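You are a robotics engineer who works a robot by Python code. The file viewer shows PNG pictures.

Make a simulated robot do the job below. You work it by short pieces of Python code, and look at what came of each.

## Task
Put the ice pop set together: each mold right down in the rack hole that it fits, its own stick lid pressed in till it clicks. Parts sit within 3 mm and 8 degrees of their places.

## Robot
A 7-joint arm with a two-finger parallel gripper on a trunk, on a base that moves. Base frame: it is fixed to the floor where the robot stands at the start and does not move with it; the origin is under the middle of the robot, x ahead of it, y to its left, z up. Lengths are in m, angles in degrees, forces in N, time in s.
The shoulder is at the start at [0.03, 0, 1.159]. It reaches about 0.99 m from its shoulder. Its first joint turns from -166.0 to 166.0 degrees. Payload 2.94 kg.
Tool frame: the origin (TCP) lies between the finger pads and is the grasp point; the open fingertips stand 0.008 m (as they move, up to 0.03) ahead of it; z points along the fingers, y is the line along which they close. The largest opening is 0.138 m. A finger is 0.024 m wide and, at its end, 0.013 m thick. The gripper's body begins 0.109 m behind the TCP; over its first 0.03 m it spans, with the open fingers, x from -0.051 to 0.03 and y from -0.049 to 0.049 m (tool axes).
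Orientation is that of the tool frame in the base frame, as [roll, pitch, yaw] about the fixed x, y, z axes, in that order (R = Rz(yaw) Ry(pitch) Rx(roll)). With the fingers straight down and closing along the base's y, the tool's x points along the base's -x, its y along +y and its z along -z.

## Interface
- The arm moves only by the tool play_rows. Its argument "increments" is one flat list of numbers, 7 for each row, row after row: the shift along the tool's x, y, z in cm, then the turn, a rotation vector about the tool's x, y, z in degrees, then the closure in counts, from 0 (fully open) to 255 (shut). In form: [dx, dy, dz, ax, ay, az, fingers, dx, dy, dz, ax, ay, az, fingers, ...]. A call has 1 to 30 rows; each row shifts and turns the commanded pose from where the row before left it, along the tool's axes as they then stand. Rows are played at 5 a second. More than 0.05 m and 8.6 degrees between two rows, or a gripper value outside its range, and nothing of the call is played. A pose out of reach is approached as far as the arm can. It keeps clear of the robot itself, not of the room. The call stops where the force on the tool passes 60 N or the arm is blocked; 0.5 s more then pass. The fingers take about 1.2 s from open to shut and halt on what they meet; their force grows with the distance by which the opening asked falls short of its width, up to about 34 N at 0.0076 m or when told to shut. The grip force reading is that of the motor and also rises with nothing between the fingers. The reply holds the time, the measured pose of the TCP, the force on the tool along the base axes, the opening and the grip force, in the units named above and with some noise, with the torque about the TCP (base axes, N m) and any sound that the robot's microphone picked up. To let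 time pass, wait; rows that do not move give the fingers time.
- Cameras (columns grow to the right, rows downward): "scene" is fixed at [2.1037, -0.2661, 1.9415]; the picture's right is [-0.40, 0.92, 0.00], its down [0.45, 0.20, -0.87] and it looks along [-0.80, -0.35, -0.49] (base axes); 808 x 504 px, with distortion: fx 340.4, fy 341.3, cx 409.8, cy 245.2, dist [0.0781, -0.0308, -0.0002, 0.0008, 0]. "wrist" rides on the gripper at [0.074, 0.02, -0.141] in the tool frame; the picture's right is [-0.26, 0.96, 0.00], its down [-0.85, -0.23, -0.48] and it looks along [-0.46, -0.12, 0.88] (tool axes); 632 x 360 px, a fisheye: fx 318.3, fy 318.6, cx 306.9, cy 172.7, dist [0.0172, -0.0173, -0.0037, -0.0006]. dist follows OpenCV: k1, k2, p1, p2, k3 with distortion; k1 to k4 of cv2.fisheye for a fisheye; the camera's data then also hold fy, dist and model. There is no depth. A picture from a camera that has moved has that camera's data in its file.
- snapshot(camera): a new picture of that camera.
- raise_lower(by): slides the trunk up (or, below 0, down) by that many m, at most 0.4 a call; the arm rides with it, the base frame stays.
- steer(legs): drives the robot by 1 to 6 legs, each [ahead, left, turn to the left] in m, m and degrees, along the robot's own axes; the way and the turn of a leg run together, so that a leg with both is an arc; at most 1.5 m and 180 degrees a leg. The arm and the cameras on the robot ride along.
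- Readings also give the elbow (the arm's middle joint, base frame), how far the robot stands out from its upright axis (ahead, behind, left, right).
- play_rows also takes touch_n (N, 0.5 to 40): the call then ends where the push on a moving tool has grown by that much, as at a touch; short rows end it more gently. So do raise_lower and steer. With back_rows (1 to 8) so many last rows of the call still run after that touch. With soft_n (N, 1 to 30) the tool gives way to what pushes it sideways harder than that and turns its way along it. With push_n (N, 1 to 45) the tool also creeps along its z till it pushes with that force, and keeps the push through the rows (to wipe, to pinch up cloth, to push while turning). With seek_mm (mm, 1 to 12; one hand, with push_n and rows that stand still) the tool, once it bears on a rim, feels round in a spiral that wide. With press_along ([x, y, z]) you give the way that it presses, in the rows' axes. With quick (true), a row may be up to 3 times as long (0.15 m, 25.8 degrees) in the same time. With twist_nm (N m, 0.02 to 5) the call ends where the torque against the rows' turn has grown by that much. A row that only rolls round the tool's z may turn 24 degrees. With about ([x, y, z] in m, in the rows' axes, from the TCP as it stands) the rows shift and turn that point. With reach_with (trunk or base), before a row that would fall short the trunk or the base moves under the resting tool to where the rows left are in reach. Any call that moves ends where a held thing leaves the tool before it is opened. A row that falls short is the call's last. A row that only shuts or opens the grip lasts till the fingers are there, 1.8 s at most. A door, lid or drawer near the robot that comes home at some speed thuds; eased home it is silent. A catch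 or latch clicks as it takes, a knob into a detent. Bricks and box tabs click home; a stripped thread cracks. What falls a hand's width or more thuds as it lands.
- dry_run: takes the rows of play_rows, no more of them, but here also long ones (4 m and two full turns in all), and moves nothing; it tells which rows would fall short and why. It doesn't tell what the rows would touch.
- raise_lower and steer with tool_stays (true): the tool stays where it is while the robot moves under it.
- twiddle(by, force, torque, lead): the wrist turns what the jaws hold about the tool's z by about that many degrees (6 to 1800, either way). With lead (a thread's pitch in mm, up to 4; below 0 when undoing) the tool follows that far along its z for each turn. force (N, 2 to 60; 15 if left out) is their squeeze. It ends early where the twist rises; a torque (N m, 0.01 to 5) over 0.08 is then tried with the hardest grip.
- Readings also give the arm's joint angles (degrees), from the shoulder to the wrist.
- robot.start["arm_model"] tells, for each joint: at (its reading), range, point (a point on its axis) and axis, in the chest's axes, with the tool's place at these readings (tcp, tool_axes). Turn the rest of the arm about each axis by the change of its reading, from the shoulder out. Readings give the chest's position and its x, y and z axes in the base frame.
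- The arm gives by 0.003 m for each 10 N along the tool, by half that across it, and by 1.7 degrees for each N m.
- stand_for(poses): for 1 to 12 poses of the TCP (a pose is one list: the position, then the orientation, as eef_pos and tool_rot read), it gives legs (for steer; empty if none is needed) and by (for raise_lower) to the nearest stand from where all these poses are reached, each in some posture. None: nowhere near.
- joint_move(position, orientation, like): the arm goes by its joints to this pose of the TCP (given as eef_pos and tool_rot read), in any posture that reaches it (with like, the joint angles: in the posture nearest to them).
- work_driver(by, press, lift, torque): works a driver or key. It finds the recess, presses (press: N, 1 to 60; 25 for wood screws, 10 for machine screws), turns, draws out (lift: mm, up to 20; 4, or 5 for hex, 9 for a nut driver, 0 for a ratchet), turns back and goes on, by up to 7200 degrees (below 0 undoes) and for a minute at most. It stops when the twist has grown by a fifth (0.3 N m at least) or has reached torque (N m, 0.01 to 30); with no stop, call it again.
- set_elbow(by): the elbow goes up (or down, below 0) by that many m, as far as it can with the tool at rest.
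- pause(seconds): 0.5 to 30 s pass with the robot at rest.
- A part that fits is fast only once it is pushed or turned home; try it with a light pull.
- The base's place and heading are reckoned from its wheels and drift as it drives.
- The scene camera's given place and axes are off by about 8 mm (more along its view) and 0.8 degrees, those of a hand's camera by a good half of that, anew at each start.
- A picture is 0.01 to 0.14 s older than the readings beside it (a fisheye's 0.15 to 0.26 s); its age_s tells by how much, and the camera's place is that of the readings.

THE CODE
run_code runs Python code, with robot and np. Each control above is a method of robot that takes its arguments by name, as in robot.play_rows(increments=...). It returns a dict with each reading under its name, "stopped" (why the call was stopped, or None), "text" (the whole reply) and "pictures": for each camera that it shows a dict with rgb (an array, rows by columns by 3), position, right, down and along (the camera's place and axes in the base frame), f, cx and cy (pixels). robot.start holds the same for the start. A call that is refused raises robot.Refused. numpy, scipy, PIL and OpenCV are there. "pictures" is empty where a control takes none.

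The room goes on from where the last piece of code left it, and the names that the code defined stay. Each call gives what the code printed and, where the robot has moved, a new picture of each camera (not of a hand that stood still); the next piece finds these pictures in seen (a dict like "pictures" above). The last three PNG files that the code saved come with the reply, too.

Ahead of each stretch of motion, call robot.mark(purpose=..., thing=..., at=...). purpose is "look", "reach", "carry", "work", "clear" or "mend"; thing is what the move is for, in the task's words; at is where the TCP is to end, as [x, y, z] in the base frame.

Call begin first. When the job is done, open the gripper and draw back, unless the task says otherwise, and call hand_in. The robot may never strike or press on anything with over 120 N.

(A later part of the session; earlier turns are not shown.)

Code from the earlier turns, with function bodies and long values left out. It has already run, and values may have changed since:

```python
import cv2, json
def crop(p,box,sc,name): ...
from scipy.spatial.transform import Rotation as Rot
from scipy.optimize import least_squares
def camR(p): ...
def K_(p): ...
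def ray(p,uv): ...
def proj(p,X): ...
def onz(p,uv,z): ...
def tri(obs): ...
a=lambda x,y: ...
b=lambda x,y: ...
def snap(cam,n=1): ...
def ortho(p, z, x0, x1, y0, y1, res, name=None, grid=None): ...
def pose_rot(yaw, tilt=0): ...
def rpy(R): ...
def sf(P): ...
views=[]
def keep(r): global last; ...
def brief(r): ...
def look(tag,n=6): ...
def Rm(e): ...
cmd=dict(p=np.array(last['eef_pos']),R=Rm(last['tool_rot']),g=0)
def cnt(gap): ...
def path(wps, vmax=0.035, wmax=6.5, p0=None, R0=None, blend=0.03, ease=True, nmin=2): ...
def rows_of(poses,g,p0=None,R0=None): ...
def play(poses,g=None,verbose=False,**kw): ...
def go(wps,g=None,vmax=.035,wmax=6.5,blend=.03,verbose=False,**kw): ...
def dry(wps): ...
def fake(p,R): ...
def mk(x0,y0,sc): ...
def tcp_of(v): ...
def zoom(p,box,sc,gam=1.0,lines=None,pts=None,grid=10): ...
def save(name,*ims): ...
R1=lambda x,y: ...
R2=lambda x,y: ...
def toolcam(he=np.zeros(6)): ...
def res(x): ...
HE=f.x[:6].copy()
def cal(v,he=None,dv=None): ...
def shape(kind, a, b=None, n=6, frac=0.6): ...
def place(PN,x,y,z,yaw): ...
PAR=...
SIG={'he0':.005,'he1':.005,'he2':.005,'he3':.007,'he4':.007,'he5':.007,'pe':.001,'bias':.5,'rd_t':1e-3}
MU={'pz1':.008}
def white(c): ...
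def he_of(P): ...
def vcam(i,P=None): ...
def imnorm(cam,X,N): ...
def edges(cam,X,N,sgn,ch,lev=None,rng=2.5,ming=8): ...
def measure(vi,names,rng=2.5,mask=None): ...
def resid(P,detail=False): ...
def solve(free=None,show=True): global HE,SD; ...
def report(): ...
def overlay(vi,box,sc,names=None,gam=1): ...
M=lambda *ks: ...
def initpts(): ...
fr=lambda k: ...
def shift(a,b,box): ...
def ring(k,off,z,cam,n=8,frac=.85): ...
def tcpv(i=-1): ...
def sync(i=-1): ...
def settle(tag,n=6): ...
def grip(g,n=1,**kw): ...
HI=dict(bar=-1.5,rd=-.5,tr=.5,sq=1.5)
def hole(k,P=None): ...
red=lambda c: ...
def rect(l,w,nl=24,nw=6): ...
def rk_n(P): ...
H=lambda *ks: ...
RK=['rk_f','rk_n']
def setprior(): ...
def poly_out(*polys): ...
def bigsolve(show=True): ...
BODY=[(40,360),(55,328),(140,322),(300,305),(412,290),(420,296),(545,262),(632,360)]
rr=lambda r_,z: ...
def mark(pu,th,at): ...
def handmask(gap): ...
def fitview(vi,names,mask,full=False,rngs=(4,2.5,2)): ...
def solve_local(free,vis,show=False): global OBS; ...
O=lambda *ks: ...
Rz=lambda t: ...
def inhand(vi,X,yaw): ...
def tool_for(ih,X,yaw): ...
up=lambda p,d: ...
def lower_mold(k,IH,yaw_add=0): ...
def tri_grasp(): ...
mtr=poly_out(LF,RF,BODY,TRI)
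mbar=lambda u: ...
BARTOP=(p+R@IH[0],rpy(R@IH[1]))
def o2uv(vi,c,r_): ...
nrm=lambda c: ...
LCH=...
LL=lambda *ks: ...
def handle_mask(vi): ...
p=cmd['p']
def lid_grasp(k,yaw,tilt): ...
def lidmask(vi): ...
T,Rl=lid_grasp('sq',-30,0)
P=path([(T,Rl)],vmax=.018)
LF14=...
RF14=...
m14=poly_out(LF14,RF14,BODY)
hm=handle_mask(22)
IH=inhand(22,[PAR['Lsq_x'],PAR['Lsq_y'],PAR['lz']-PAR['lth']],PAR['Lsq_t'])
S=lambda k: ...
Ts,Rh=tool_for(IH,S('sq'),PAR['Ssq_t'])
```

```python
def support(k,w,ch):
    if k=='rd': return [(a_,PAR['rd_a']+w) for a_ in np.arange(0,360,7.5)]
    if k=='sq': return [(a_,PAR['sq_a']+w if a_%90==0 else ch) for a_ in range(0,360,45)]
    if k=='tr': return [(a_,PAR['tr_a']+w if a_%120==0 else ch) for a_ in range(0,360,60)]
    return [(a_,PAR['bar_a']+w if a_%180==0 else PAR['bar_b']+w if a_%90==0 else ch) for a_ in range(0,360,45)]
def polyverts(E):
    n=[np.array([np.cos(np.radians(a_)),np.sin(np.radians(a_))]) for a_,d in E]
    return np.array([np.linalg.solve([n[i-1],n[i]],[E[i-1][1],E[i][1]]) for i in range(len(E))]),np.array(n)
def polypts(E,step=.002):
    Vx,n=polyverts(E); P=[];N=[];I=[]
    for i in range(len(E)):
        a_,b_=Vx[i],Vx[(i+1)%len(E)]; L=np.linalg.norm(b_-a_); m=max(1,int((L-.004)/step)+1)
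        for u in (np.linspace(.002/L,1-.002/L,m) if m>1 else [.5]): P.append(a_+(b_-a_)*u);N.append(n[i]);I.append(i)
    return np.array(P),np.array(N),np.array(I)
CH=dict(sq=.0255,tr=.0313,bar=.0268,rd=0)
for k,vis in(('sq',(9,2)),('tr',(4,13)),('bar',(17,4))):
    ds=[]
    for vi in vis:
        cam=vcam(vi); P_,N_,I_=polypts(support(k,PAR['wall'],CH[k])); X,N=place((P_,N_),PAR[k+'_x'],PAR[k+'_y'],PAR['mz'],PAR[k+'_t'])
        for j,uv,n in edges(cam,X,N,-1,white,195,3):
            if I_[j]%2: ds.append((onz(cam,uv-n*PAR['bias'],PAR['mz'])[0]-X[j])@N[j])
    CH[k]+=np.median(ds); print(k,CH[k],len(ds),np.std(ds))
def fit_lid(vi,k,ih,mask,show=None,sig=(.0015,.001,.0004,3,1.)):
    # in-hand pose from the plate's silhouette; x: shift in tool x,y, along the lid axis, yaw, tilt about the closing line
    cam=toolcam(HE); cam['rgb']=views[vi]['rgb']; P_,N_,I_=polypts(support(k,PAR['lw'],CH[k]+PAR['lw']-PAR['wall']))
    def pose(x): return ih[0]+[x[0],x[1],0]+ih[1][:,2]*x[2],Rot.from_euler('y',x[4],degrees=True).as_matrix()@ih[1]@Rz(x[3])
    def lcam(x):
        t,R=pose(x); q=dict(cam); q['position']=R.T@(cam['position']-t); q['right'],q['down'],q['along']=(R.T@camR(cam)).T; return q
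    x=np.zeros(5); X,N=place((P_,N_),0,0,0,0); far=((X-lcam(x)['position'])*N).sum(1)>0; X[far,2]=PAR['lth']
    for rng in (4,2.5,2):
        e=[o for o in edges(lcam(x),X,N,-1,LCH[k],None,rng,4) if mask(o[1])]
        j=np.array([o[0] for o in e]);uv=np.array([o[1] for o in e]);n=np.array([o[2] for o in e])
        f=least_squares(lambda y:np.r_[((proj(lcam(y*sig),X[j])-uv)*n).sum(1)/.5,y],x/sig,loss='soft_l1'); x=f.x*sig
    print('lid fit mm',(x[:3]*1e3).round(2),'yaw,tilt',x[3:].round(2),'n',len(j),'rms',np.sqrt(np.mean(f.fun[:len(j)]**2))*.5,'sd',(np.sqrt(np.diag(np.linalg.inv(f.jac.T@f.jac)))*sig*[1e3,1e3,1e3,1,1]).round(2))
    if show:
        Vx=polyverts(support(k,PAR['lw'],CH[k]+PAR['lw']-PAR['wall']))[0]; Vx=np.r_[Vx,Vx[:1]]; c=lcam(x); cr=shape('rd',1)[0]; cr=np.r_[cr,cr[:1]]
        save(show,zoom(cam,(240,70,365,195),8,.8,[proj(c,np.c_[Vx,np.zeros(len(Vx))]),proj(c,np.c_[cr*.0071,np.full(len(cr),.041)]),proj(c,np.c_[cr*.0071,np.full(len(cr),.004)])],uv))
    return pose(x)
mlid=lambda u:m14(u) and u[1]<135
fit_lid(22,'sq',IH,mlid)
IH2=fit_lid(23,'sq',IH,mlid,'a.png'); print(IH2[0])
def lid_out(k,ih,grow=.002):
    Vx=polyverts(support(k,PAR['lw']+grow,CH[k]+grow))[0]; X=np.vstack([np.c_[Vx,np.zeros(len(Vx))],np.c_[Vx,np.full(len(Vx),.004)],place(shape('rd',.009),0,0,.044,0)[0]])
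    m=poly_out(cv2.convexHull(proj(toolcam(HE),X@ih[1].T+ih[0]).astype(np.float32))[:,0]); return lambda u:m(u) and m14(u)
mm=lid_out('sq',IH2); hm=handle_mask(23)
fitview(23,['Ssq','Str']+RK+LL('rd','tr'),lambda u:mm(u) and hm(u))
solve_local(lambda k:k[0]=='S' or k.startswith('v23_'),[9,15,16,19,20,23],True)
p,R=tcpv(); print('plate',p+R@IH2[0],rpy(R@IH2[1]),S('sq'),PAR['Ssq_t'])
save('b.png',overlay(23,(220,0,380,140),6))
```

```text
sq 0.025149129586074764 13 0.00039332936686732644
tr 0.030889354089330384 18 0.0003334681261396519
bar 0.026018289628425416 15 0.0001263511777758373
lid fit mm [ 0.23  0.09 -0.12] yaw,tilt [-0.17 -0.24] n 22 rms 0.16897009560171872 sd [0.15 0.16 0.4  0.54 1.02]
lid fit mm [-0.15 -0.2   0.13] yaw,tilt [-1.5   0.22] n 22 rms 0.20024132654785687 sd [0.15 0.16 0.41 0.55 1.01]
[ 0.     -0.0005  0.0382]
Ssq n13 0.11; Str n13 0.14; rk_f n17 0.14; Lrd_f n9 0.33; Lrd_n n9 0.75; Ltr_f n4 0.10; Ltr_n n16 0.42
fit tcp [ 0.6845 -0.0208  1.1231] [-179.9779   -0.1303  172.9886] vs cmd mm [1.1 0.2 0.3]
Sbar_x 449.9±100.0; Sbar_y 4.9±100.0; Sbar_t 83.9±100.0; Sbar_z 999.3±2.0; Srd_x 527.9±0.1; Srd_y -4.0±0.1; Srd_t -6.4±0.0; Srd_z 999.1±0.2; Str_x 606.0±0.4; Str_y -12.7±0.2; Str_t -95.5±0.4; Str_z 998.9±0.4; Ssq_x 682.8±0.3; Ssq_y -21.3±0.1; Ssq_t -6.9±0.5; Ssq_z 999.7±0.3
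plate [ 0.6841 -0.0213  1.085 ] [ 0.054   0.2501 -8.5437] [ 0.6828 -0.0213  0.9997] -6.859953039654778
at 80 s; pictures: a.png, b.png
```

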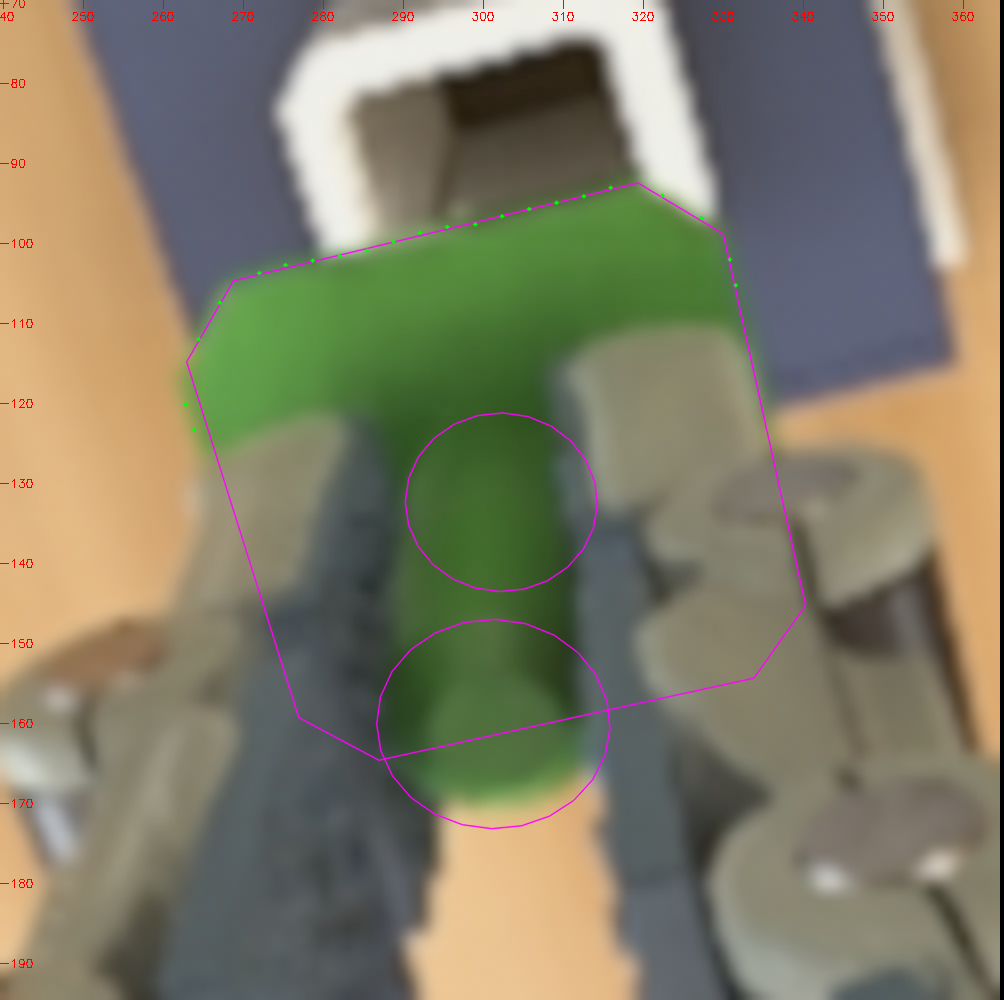

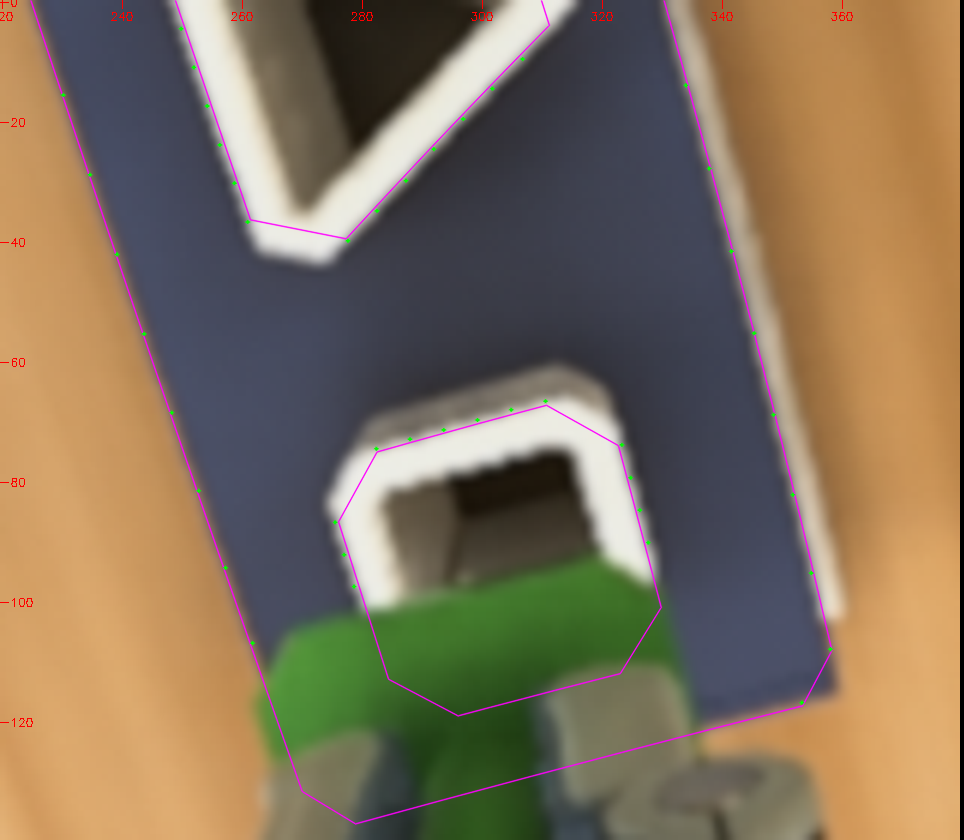

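```python
IHl=(np.array([.0003,-.0004,.0383]),IH[1]@Rz(-.5))
sync()
Ts,Rh=tool_for(IHl,S('sq'),PAR['Ssq_t'])
r=go([(up(Ts,.05),Rh),(up(Ts,.02),Rh)],vmax=.016,blend=.01)
V24=settle('green at rim')
hm=handle_mask(24)
fitview(24,['Ssq','Str']+RK,lambda u:mm(u) and hm(u))
solve_local(lambda k:k[0]=='S' or k.startswith('v23_') or k.startswith('v24_'),[9,15,16,19,20,23,24],True)
p,R=tcpv(); print('plate',p+R@IHl[0],rpy(R@IHl[1]),S('sq'),PAR['Ssq_t'])
fit_lid(24,'sq',IHl,mlid,'a.png')
save('b.png',overlay(24,(200,0,400,180),5))
```

```text
t 81.2 pos [0.6815, -0.0211, 1.0585] rot [-180.0, -0.2, 173.5] F [-0.4, 0.5, -0.1] T [-0.04, -0.08, -0.03] gap 0.0142 ff 33.4 stop None
  err mm [-1.8 -0.2  0.5] deg [ 0.09  0.08 -0.2 ] q [-33.2, 42.7, -35.2, 71.8, 24.2, 72.9, 4.6]
24 green at rim tcp [ 0.6819 -0.0213  1.058 ] rpy [-179.9676   -0.16    173.5567] F [-0.7, 0.4, 0.1] gap 0.0142 ff 33.9
Ssq n1 0.20; Str n12 0.18; rk_f n17 0.15
fit tcp [ 0.6819 -0.0209  1.0581] [-179.9785   -0.1793  173.5074] vs cmd mm [-1.3  0.   0.1]
Sbar_x 449.9±100.0; Sbar_y 4.9±100.0; Sbar_t 83.9±100.0; Sbar_z 999.3±2.0; Srd_x 527.9±0.1; Srd_y -4.0±0.1; Srd_t -6.4±0.0; Srd_z 999.1±0.2; Str_x 606.0±0.3; Str_y -12.8±0.1; Str_t -95.6±0.3; Str_z 999.0±0.3; Ssq_x 682.8±0.3; Ssq_y -21.3±0.1; Ssq_t -6.8±0.5; Ssq_z 999.7±0.3
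plate [ 0.6814 -0.0213  1.0198] [ 0.0652  0.074  -7.0445] [ 0.6828 -0.0213  0.9997] -6.7990833184498145
lid fit mm [-0.09  0.2   0.17] yaw,tilt [0.92 0.33] n 21 rms 0.27176492529837804 sd [0.16 0.19 0.44 0.59 1.06]
at 82 s; pictures: scene, wrist, a.png, b.png
```

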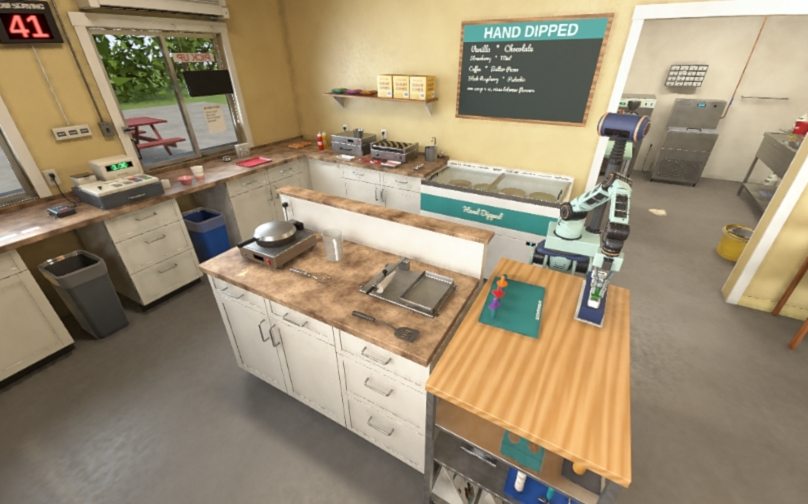

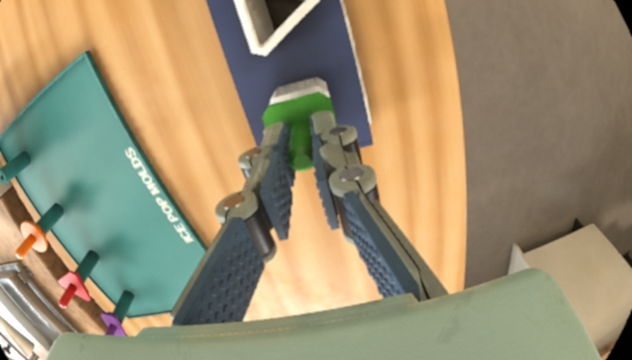

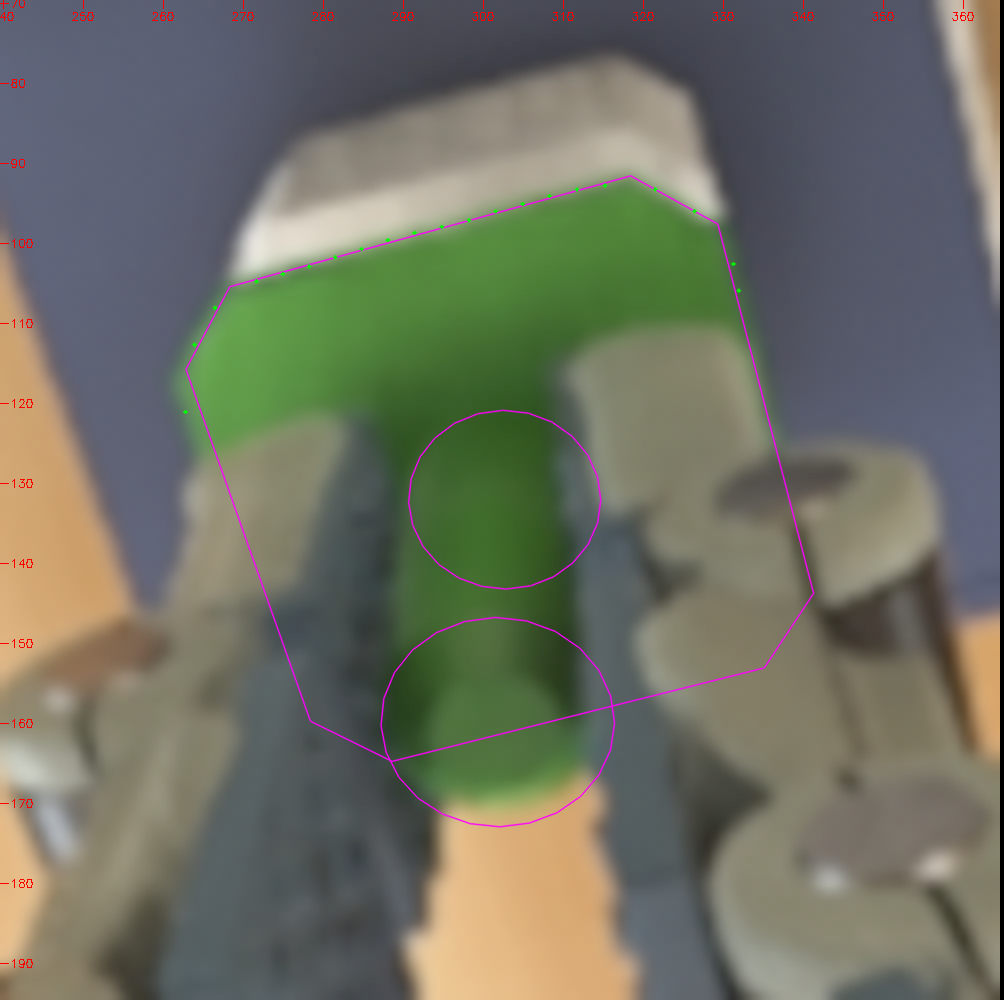

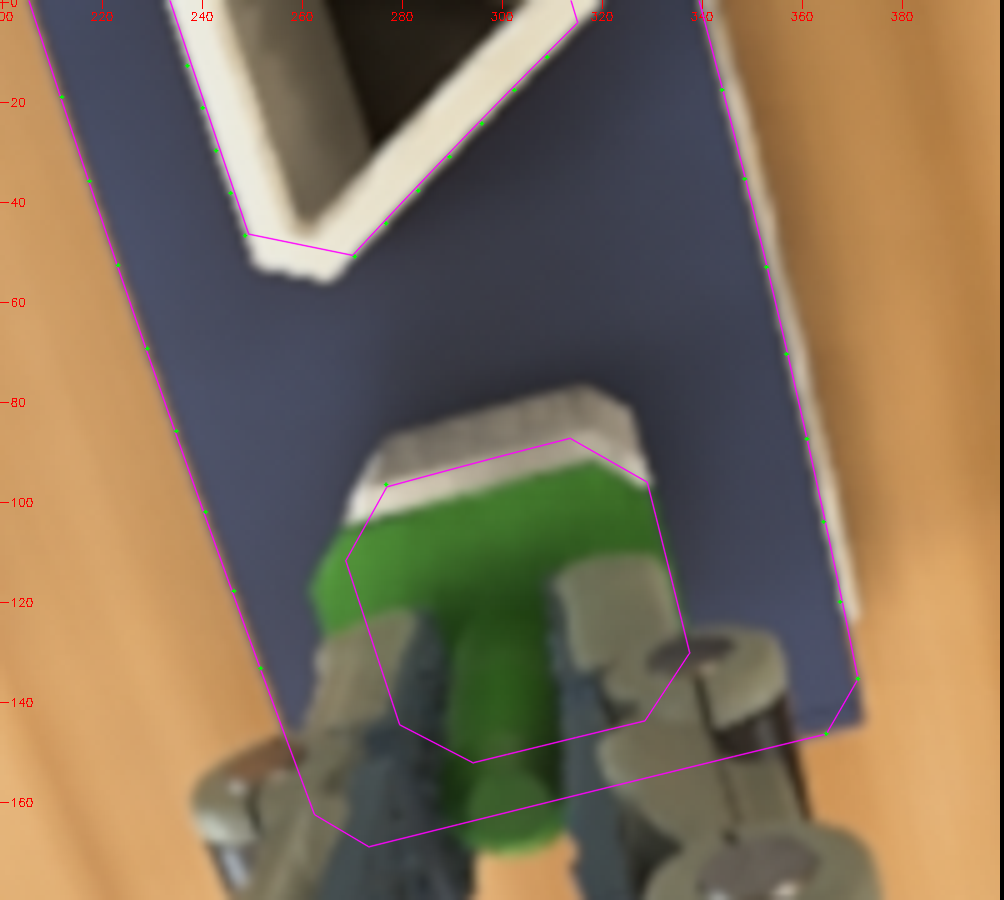

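```python
IHl=(IHl[0],IH[1]@Rz(-.2))
sync(); Ts,Rh=tool_for(IHl,S('sq'),PAR['Ssq_t']); print(Ts)
mark('work','press the green stick lid into the square mold',Ts)
P=[(up(Ts,d),Rh) for d in(.016,.012,.009,.006,.004,.002,0,-.002)]
r=play(P,touch_n=5,verbose=True)
```

```text
[ 0.6832 -0.0209  1.038 ]
clock: 83.5
eef_pos: [0.6837, -0.0225, 1.0385]
tool_rot: [-180.0, -0.1, 173.5]
contact_force: [0.1, -0.6, 5.0]
wrist_torque: [-0.01, 0.02, -0.02]
finger_gap: 0.0142
finger_force: 33.7
joint angles: [-32.8, 44.1, -34.4, 72.8, 24.6, 70.5, 4.2]
elbow: [0.3453, -0.0239, 1.3998]
joints allow a turn about the tool's z of: [190.0, -210.0]
trunk travel left (down, up): [-0.38, 0.074]
robot x, y, heading: [0.0796, -0.1485, -0.2]
stands out: [0.66, 0.283, 0.283, 0.283]
chest position: [0.0755, -0.1519, 1.1591]
chest axes: [[1.0, -0.0012, 0.0005], [0.0012, 1.0, 0.0002], [-0.0005, -0.0002, 1.0]]
  err mm [ 0.5 -1.6  2.5] deg [ 0.08 -0.02  0.04] q [-32.8, 44.1, -34.4, 72.8, 24.6, 70.5, 4.2]
at 84 s; pictures: scene, wrist
```

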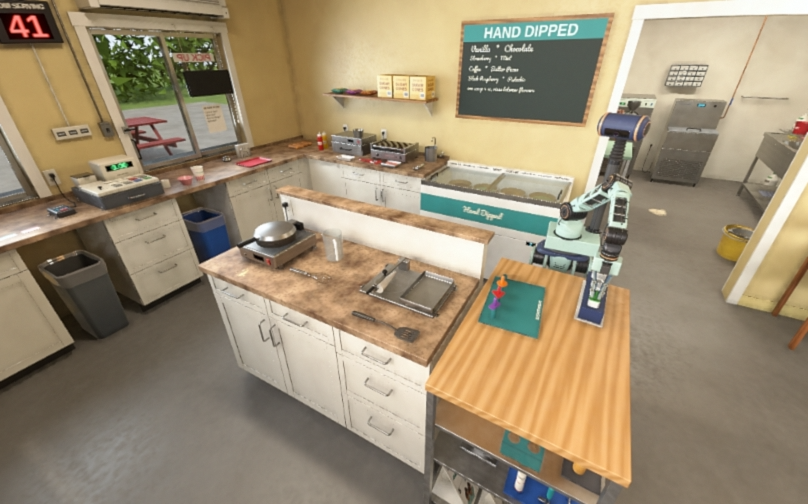

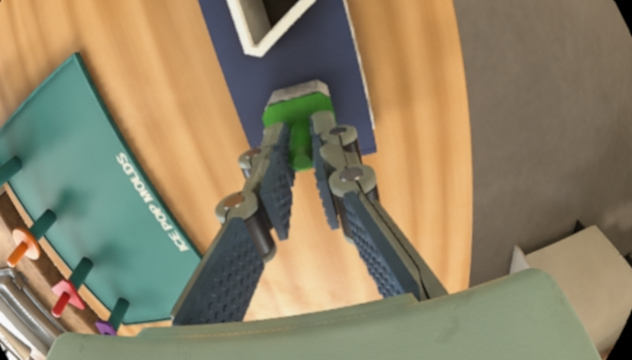

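```python
P=[(up(Ts,d),Rh) for d in(-.004,-.006,-.008,-.009)]
r=play(P,touch_n=22,verbose=True); print(r.keys())
```

```text
clock: 84.5
eef_pos: [0.6847, -0.0208, 1.037]
tool_rot: [179.9, 0.0, 173.5]
contact_force: [-1.2, 0.0, 15.8]
wrist_torque: [-0.03, 0.09, 0.01]
finger_gap: 0.0142
finger_force: 33.6
joint angles: [-32.7, 44.2, -34.3, 72.8, 24.7, 70.2, 4.2]
elbow: [0.3445, -0.0224, 1.401]
joints allow a turn about the tool's z of: [190.0, -220.0]
trunk travel left (down, up): [-0.38, 0.074]
robot x, y, heading: [0.0796, -0.1485, -0.2]
stands out: [0.66, 0.283, 0.283, 0.283]
chest position: [0.0735, -0.1516, 1.1585]
chest axes: [[1.0, -0.0011, 0.0017], [0.0011, 1.0, 0.0003], [-0.0017, -0.0003, 1.0]]
heard: snap
  err mm [1.5 0.1 8. ] deg [ 0.17 -0.13  0.04] q [-32.7, 44.2, -34.3, 72.8, 24.7, 70.2, 4.2]
dict_keys(['stopped', 'text', 'clock', 'eef_pos', 'tool_rot', 'contact_force', 'wrist_torque', 'finger_gap', 'finger_force', 'joint angles', 'elbow', "joints allow a turn about the tool's z of", 'trunk travel left (down, up)', 'robot x, y, heading', 'stands out', 'chest position', 'chest axes', 'heard', 'pictures'])
at 85 s; pictures: scene, wrist
```

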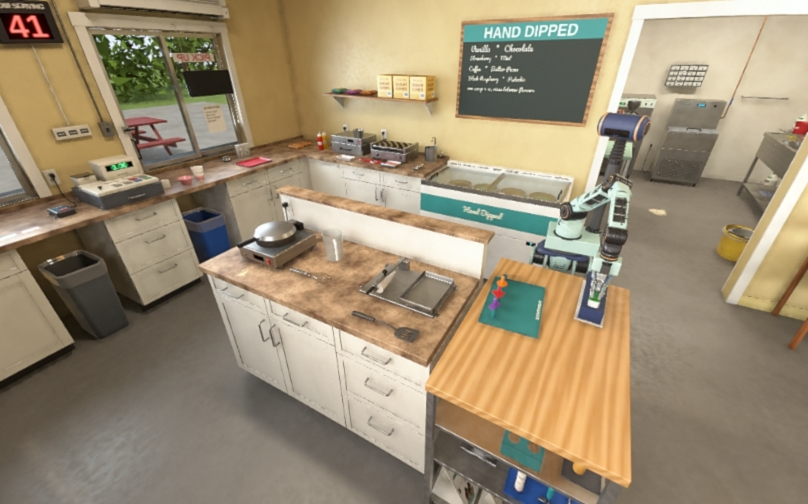

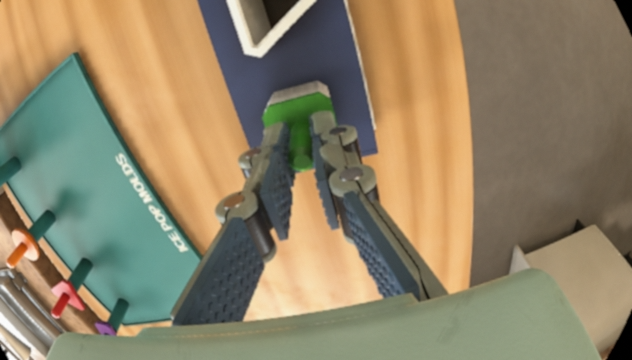

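```python
Va=snap('wrist',4)
mark('work','light pull on the green stick lid',up(Ts,.007))
r=play([(up(Ts,d),Rh) for d in(-.002,.003,.007,.007,.007)])
Vb=snap('wrist',4); print(r.get('heard'))
print('mold in picture',shift(Va,Vb,(262,72,335,112)),'neighbour',shift(Va,Vb,(225,10,300,62)))
save('a.png',zoom(Va,(220,0,380,180),4),zoom(Vb,(220,0,380,180),4))
```

```text
t 85.6 pos [0.6841, -0.0215, 1.0452] rot [-179.9, 0.0, 173.6] F [-0.1, -0.8, -0.8] T [0.0, 0.02, 0.02] gap 0.0142 ff 33.9 stop None
  err mm [ 0.9 -0.6  0.2] deg [-0.03 -0.1   0.14] q [-32.7, 43.6, -34.3, 72.2, 24.2, 71.4, 4.5]
None
mold in picture [ 0.0675 -0.3914] neighbour [ 1.9724 -1.4858]
at 86 s; pictures: scene, wrist, a.png
```

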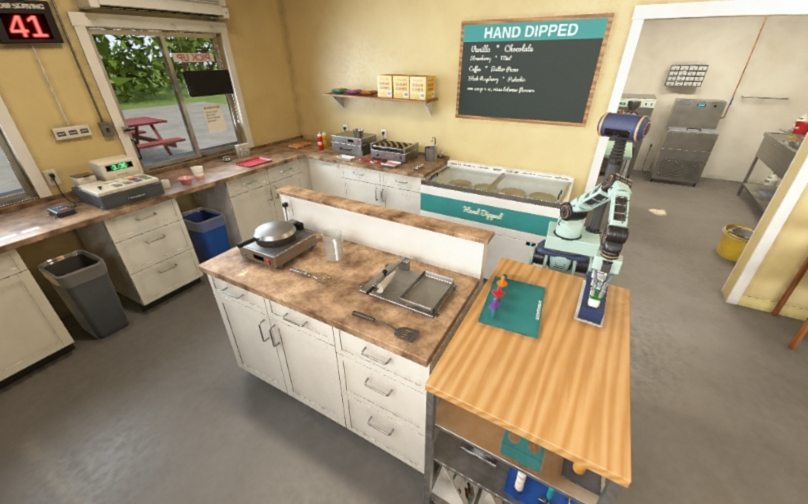

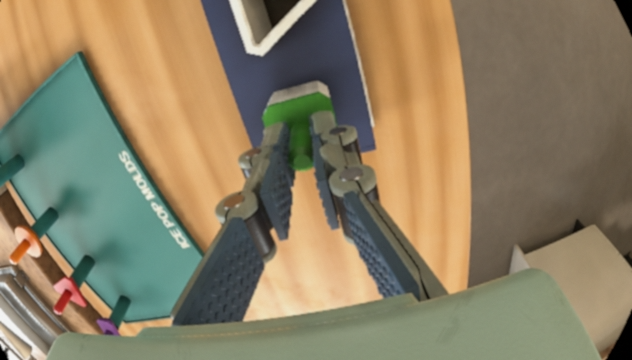

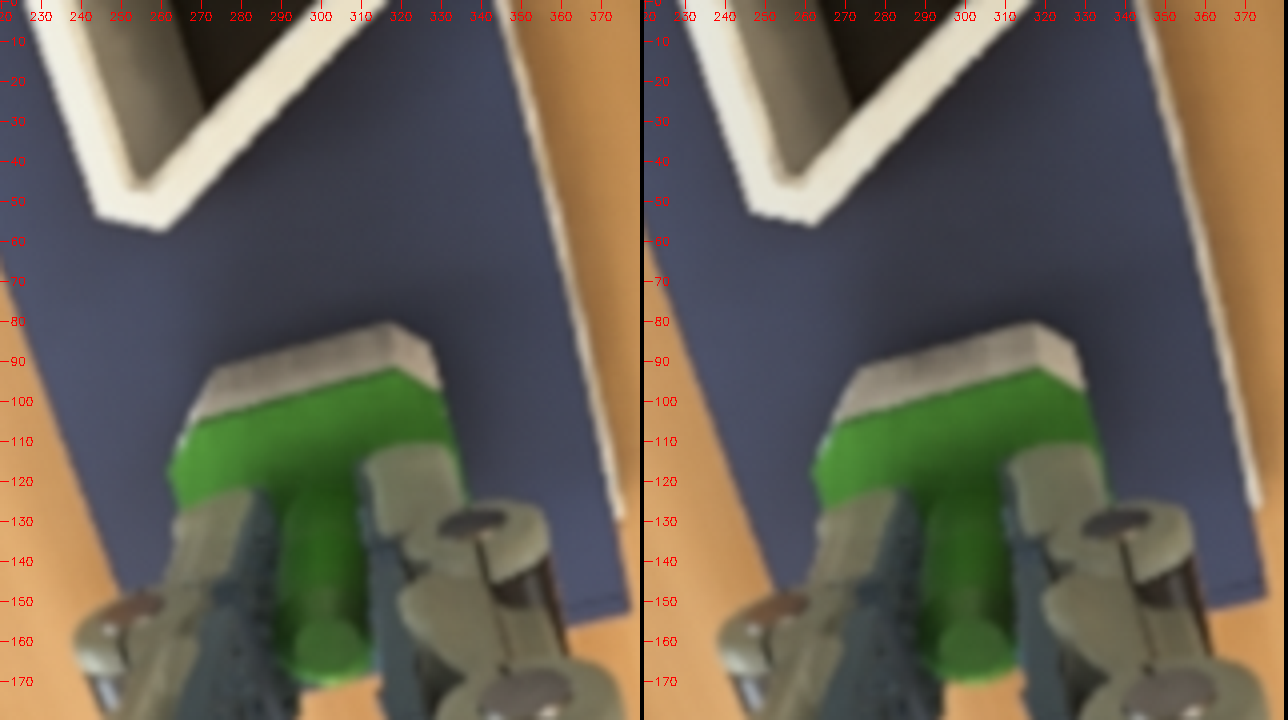

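```python
mark('carry','square mold right down in its hole',Ts)
Tb=Ts+[-.0003,0,0]
r=play([(up(Tb,d),Rh) for d in(.004,.001,-.001,-.0025)],touch_n=4); print(r.get('heard'))
p=np.array(Tb)
mark('clear','green stick lid',up(p,.06))
r=grip(cnt(.04)); print(r.get('heard'))
T,Rl=lid_grasp('rd',-22,0)
mark('reach','orange round stick lid',T)
r=go([(up(p,.07),Rh),(up(T,.072),Rl),(up(T,.048),Rl)],vmax=.037,blend=.025)
V25=settle('above orange')
fitview(25,LL('rd','tr','bar'),lidmask(25))
save('a.png',overlay(25,(150,40,500,320),4))
```

```text
t 86.6 pos [0.6841, -0.0215, 1.0377] rot [-179.9, 0.0, 173.6] F [-0.8, 0.7, 2.6] T [0.03, -0.03, 0.0] gap 0.0142 ff 33.6 stop None
  err mm [ 1.2 -0.6  2.2] deg [-0.03 -0.1   0.14] q [-32.6, 44.0, -34.1, 72.9, 24.4, 70.4, 4.4]
None
t 87.4 pos [0.6846, -0.0217, 1.0353] rot [-179.9, 0.0, 173.6] F [0.7, 0.3, 0.3] T [0.01, 0.01, -0.02] gap 0.0398 ff 0.0 stop None
  err mm [ 1.7 -0.8 -0.2] deg [-0.03 -0.1   0.14] q [-32.6, 44.0, -34.0, 73.2, 24.4, 70.0, 4.3]
None
t 90.9 pos [0.6917, -0.4098, 1.0558] rot [-179.9, 0.0, 158.4] F [0.5, 0.3, -0.2] T [0.04, 0.05, -0.01] gap 0.0398 ff 0.1 stop None
  err mm [ 2.6 -0.9  0.4] deg [-0.09  0.04  0.4 ] q [6.4, 52.9, -38.8, 55.0, 30.3, 80.6, -16.2]
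25 above orange tcp [ 0.6915 -0.408   1.0558] rpy [-179.8526    0.1312  158.4203] F [0.4, 1.0, 0.1] gap 0.0398 ff 0.0
Lrd_f n9 0.31; Lrd_n n10 0.25; Ltr_f n2 0.40; Ltr_n n2 0.11
fit tcp [ 0.6917 -0.4087  1.0551] [-179.8818    0.1142  158.414 ] vs cmd mm [ 2.6  0.2 -0.2]
at 91 s; pictures: scene, wrist, a.png
```

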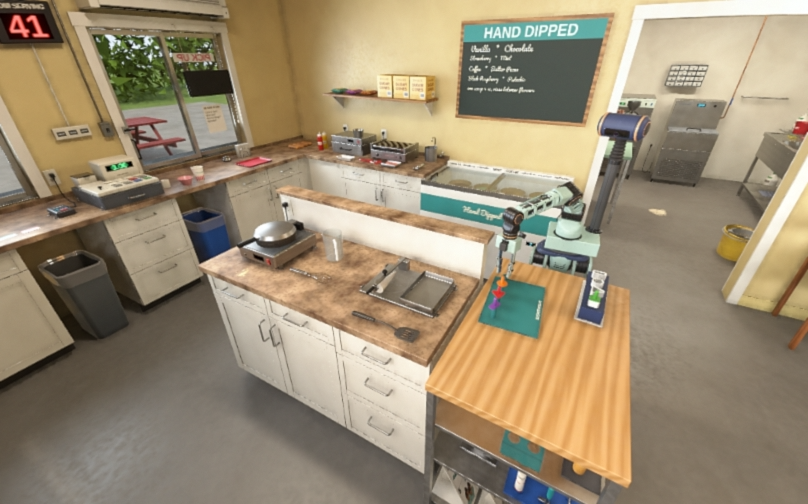

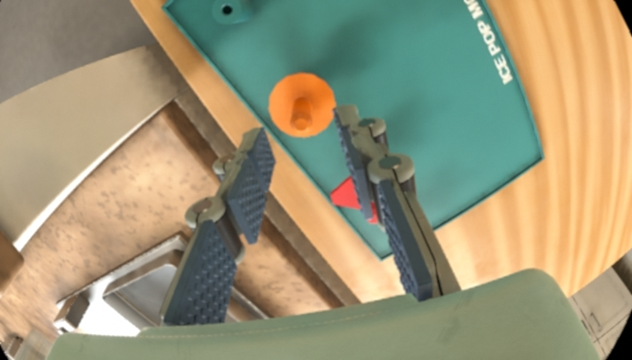

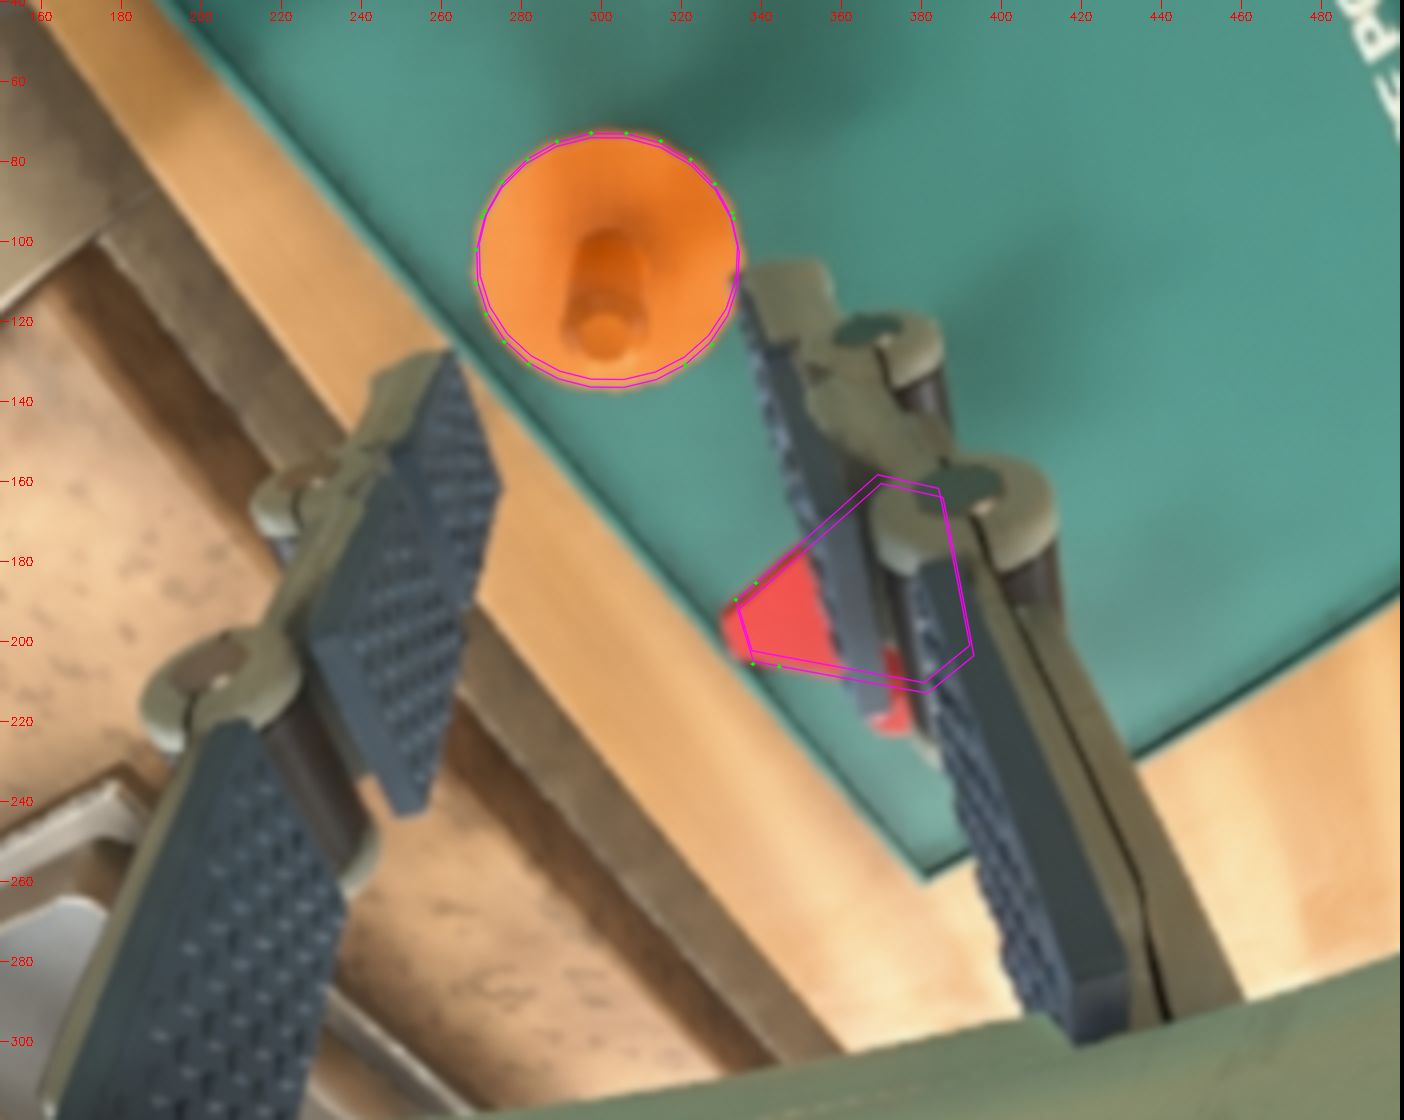

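```python
def sync(i=-1,k=1.):
    p,R=tcpv(i); cmd['p']=cmd['p']+k*(p-cmd['p']); cmd['R']=Rot.from_rotvec(k*Rot.from_matrix(R@cmd['R'].T).as_rotvec()).as_matrix()@cmd['R']
sync(k=.65)
P=path([(T,Rl)],vmax=.018)
r=play(P+[P[-1]]*2,[cnt(.04)]*(len(P)+1)+[255])
V26=settle('orange gripped')
hm=handle_mask(26); fitview(26,LL('tr','bar'),lambda u:hm(u) and m14(u))
IH=inhand(26,[PAR['Lrd_x'],PAR['Lrd_y'],PAR['lz']-PAR['lth']],0); print(IH[0]); IH[0][1]=-.0003
IHl=fit_lid(26,'rd',IH,mlid,'a.png',sig=(.0015,.001,.0004,.01,.3)); print(IHl[0])
print(dry([(up(cmd['p'],.1),cmd['R'])]))
```

```text
t 93.4 pos [0.6896, -0.4089, 1.006] rot [-179.9, 0.0, 157.9] F [0.3, -0.3, 0.0] T [-0.03, -0.02, 0.02] gap 0.014 ff 33.6 stop None
  err mm [ 0.5  0.  -1.4] deg [-0.09  0.04 -0.1 ] q [5.9, 54.6, -37.5, 60.1, 30.9, 74.2, -17.1]
26 orange gripped tcp [ 0.6895 -0.4098  1.007 ] rpy [-179.9285    0.045   157.8134] F [-0.1, 0.0, -0.6] gap 0.014 ff 33.9
Ltr_f n8 0.33; Ltr_n n1 0.15; Lbar_f n3 0.23; Lbar_n n1 0.52
fit tcp [ 0.6896 -0.4098  1.0068] [-179.9238    0.0394  157.8489] vs cmd mm [ 0.5 -0.9 -0.6]
[0.0009 0.0006 0.0369]
lid fit mm [-0.1   0.28  0.21] yaw,tilt [0.   0.01] n 23 rms 0.3557253256824606 sd [0.14 0.11 0.45 0.01 0.3 ]
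[ 0.0008 -0.      0.0367]
every row is in reach
at 94 s; pictures: scene, wrist, a.png
```

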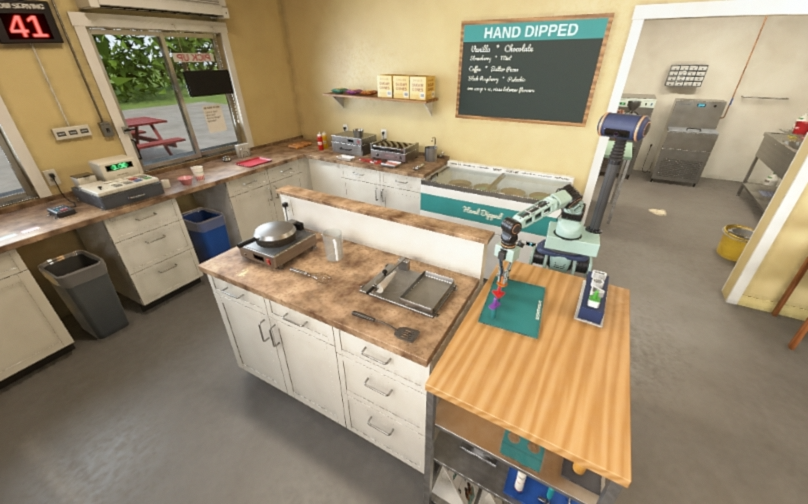

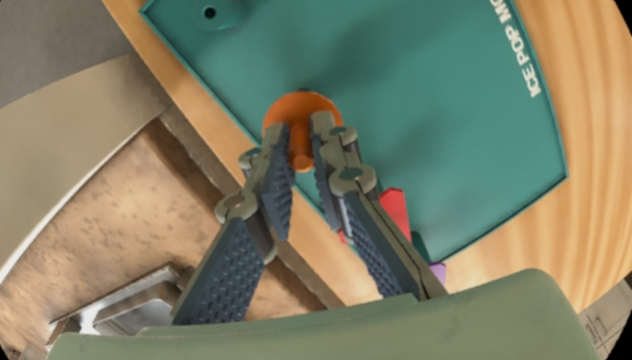

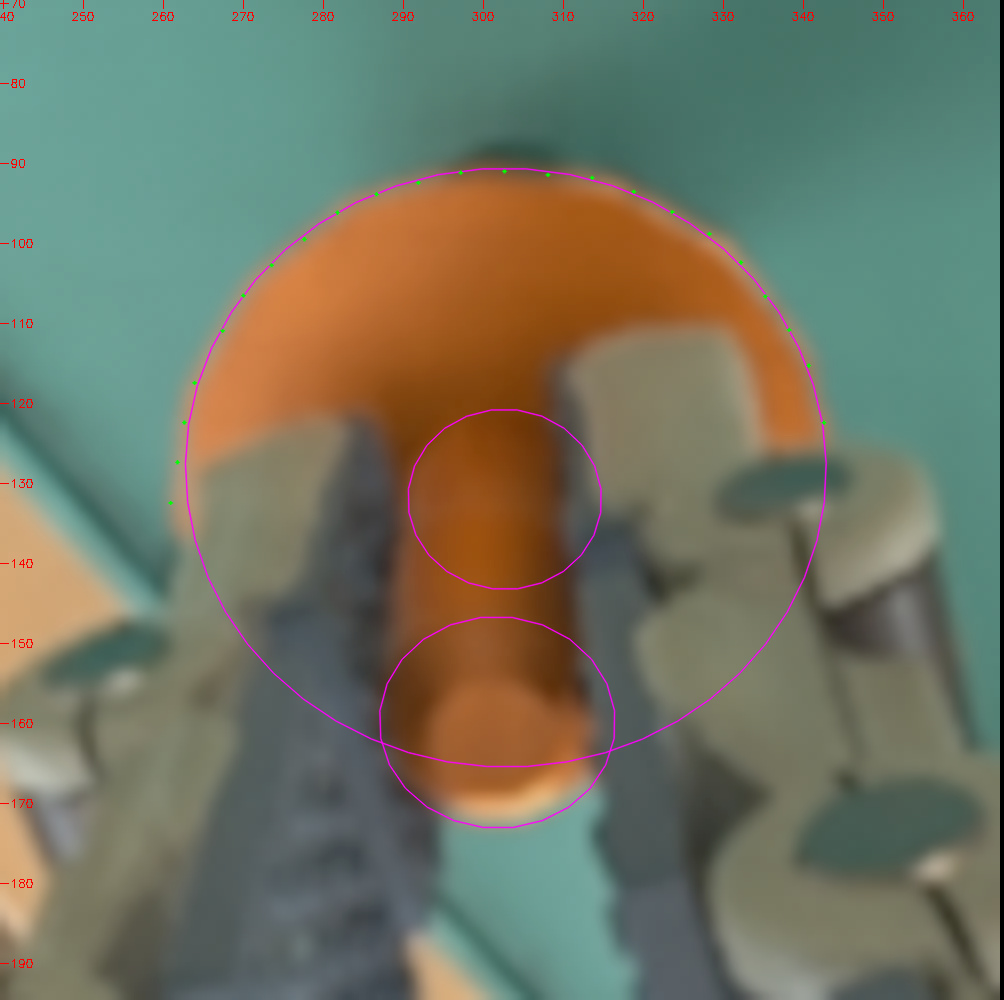

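```python
IHl=(np.array([.0007,-.0002,.0368]),IHl[1])
Ts,Rh=tool_for(IHl,S('rd'),18); print(Ts,rpy(Rh))
mark('carry','orange round stick lid to the round mold',Ts)
r=go([(up(cmd['p'],.105),cmd['R']),(up(Ts,.092),Rh),(up(Ts,.024),Rh)],vmax=.032,blend=.03); print(r.get('heard'))
V27=settle('orange at rim')
mm=lid_out('rd',IHl)
fitview(27,['Srd','Str','Sbar']+RK,lambda u:mm(u) and not(315<u[0]<380 and u[1]>235))
solve_local(lambda k:k[0]=='S' or k.startswith('v27_'),[9,15,16,19,20,23,24,27],True)
p,R=tcpv(); print('plate',p+R@IHl[0],rpy(R@IHl[1]),S('rd'))
fit_lid(27,'rd',IHl,mlid,sig=(.0015,.001,.0004,.01,.3))
save('b.png',overlay(27,(200,0,420,310),3))
```

```text
[ 0.5286 -0.0038  1.0359] [-179.9238    0.0543  175.8489]
t 98.6 pos [0.5293, -0.005, 1.0607] rot [179.6, -0.2, 175.8] F [-0.5, 0.3, 0.2] T [0.01, -0.01, 0.01] gap 0.014 ff 33.7 stop None
  err mm [ 0.7 -1.2  0.8] deg [ 0.49  0.22 -0.05] q [-49.6, 19.8, -36.7, 106.3, 14.2, 58.3, 11.0]
None
27 orange at rim tcp [ 0.5288 -0.0033  1.0608] rpy [179.5383   0.0163 176.0266] F [0.4, -0.3, 0.5] gap 0.014 ff 33.7
Srd n4 0.69; Str n8 0.07; Sbar n11 0.15; rk_f n25 0.12
fit tcp [ 0.5292 -0.0039  1.0612] [179.5556  -0.0777 175.895 ] vs cmd mm [ 0.7 -0.1  1.3]
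Sbar_x 450.2±0.3; Sbar_y 5.0±0.5; Sbar_t 84.1±0.5; Sbar_z 999.3±2.0; Srd_x 527.9±0.1; Srd_y -4.0±0.1; Srd_t -6.4±0.0; Srd_z 999.1±0.2; Str_x 606.0±0.1; Str_y -12.8±0.1; Str_t -95.6±0.3; Str_z 999.0±0.2; Ssq_x 682.8±0.2; Ssq_y -21.3±0.1; Ssq_t -6.8±0.5; Ssq_z 999.7±0.2
plate [ 0.5287 -0.0037  1.0242] [ 0.527  -0.0757 18.0375] [ 0.5279 -0.004   0.9991]
lid fit mm [-0.07  0.08  0.23] yaw,tilt [ 0. -0.] n 23 rms 0.45666728187992245 sd [0.14 0.13 0.47 0.01 0.3 ]
at 99 s; pictures: scene, wrist, b.png
```

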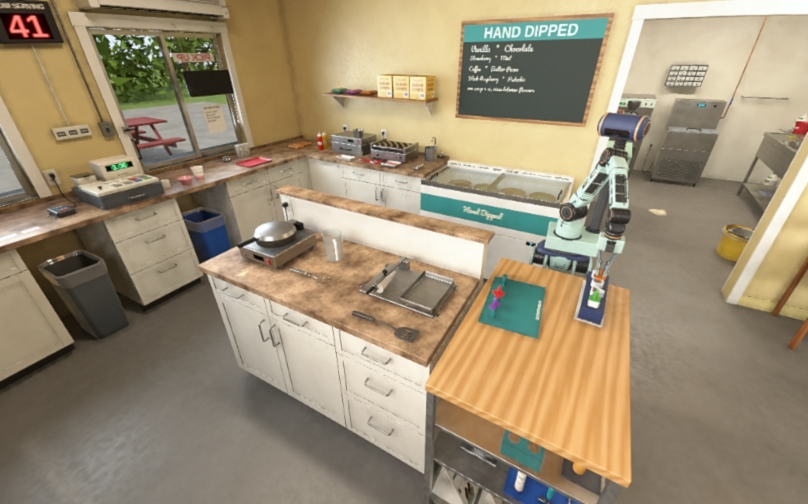

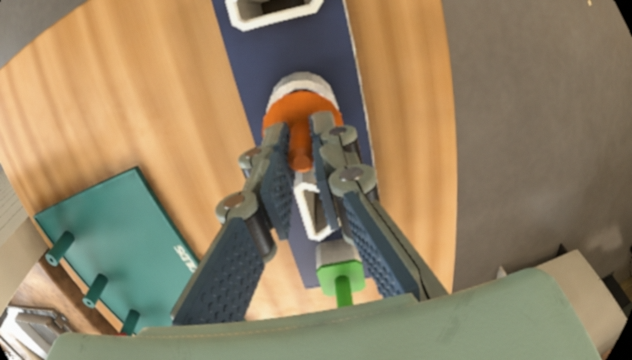

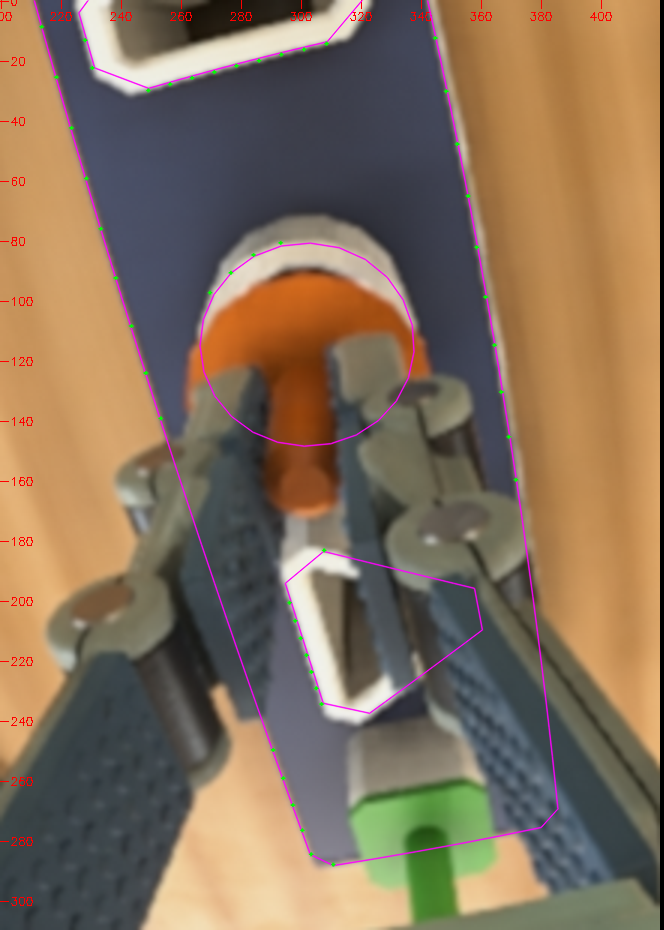

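```python
sync(k=.7)
mark('work','press the orange stick lid into the round mold',Ts)
def press(Ts,Rh):
    r=play([(up(Ts,d),Rh) for d in(.019,.014,.010,.006,.003,0,-.002,-.004,-.006,-.008)],touch_n=20); print('heard',r.get('heard'),'seat',Ts); return r
r=press(Ts,Rh)
```

```text
t 102.0 pos [0.5286, -0.0039, 1.0372] rot [180.0, 0.1, 175.9] F [-2.1, -0.8, 3.5] T [-0.02, 0.06, 0.03] gap 0.014 ff 33.5 stop stopped in row 10: the force on the tool changed by as much as was asked; the commanded pose now lies on the row's line, as far along as the tool got
  err mm [ 0.  -0.1  9.3] deg [ 0.07 -0.05  0.05] q [-48.8, 21.7, -35.5, 108.1, 15.2, 54.9, 10.4]
heard snap seat [ 0.5286 -0.0038  1.0359]
at 102 s; pictures: scene, wrist
```

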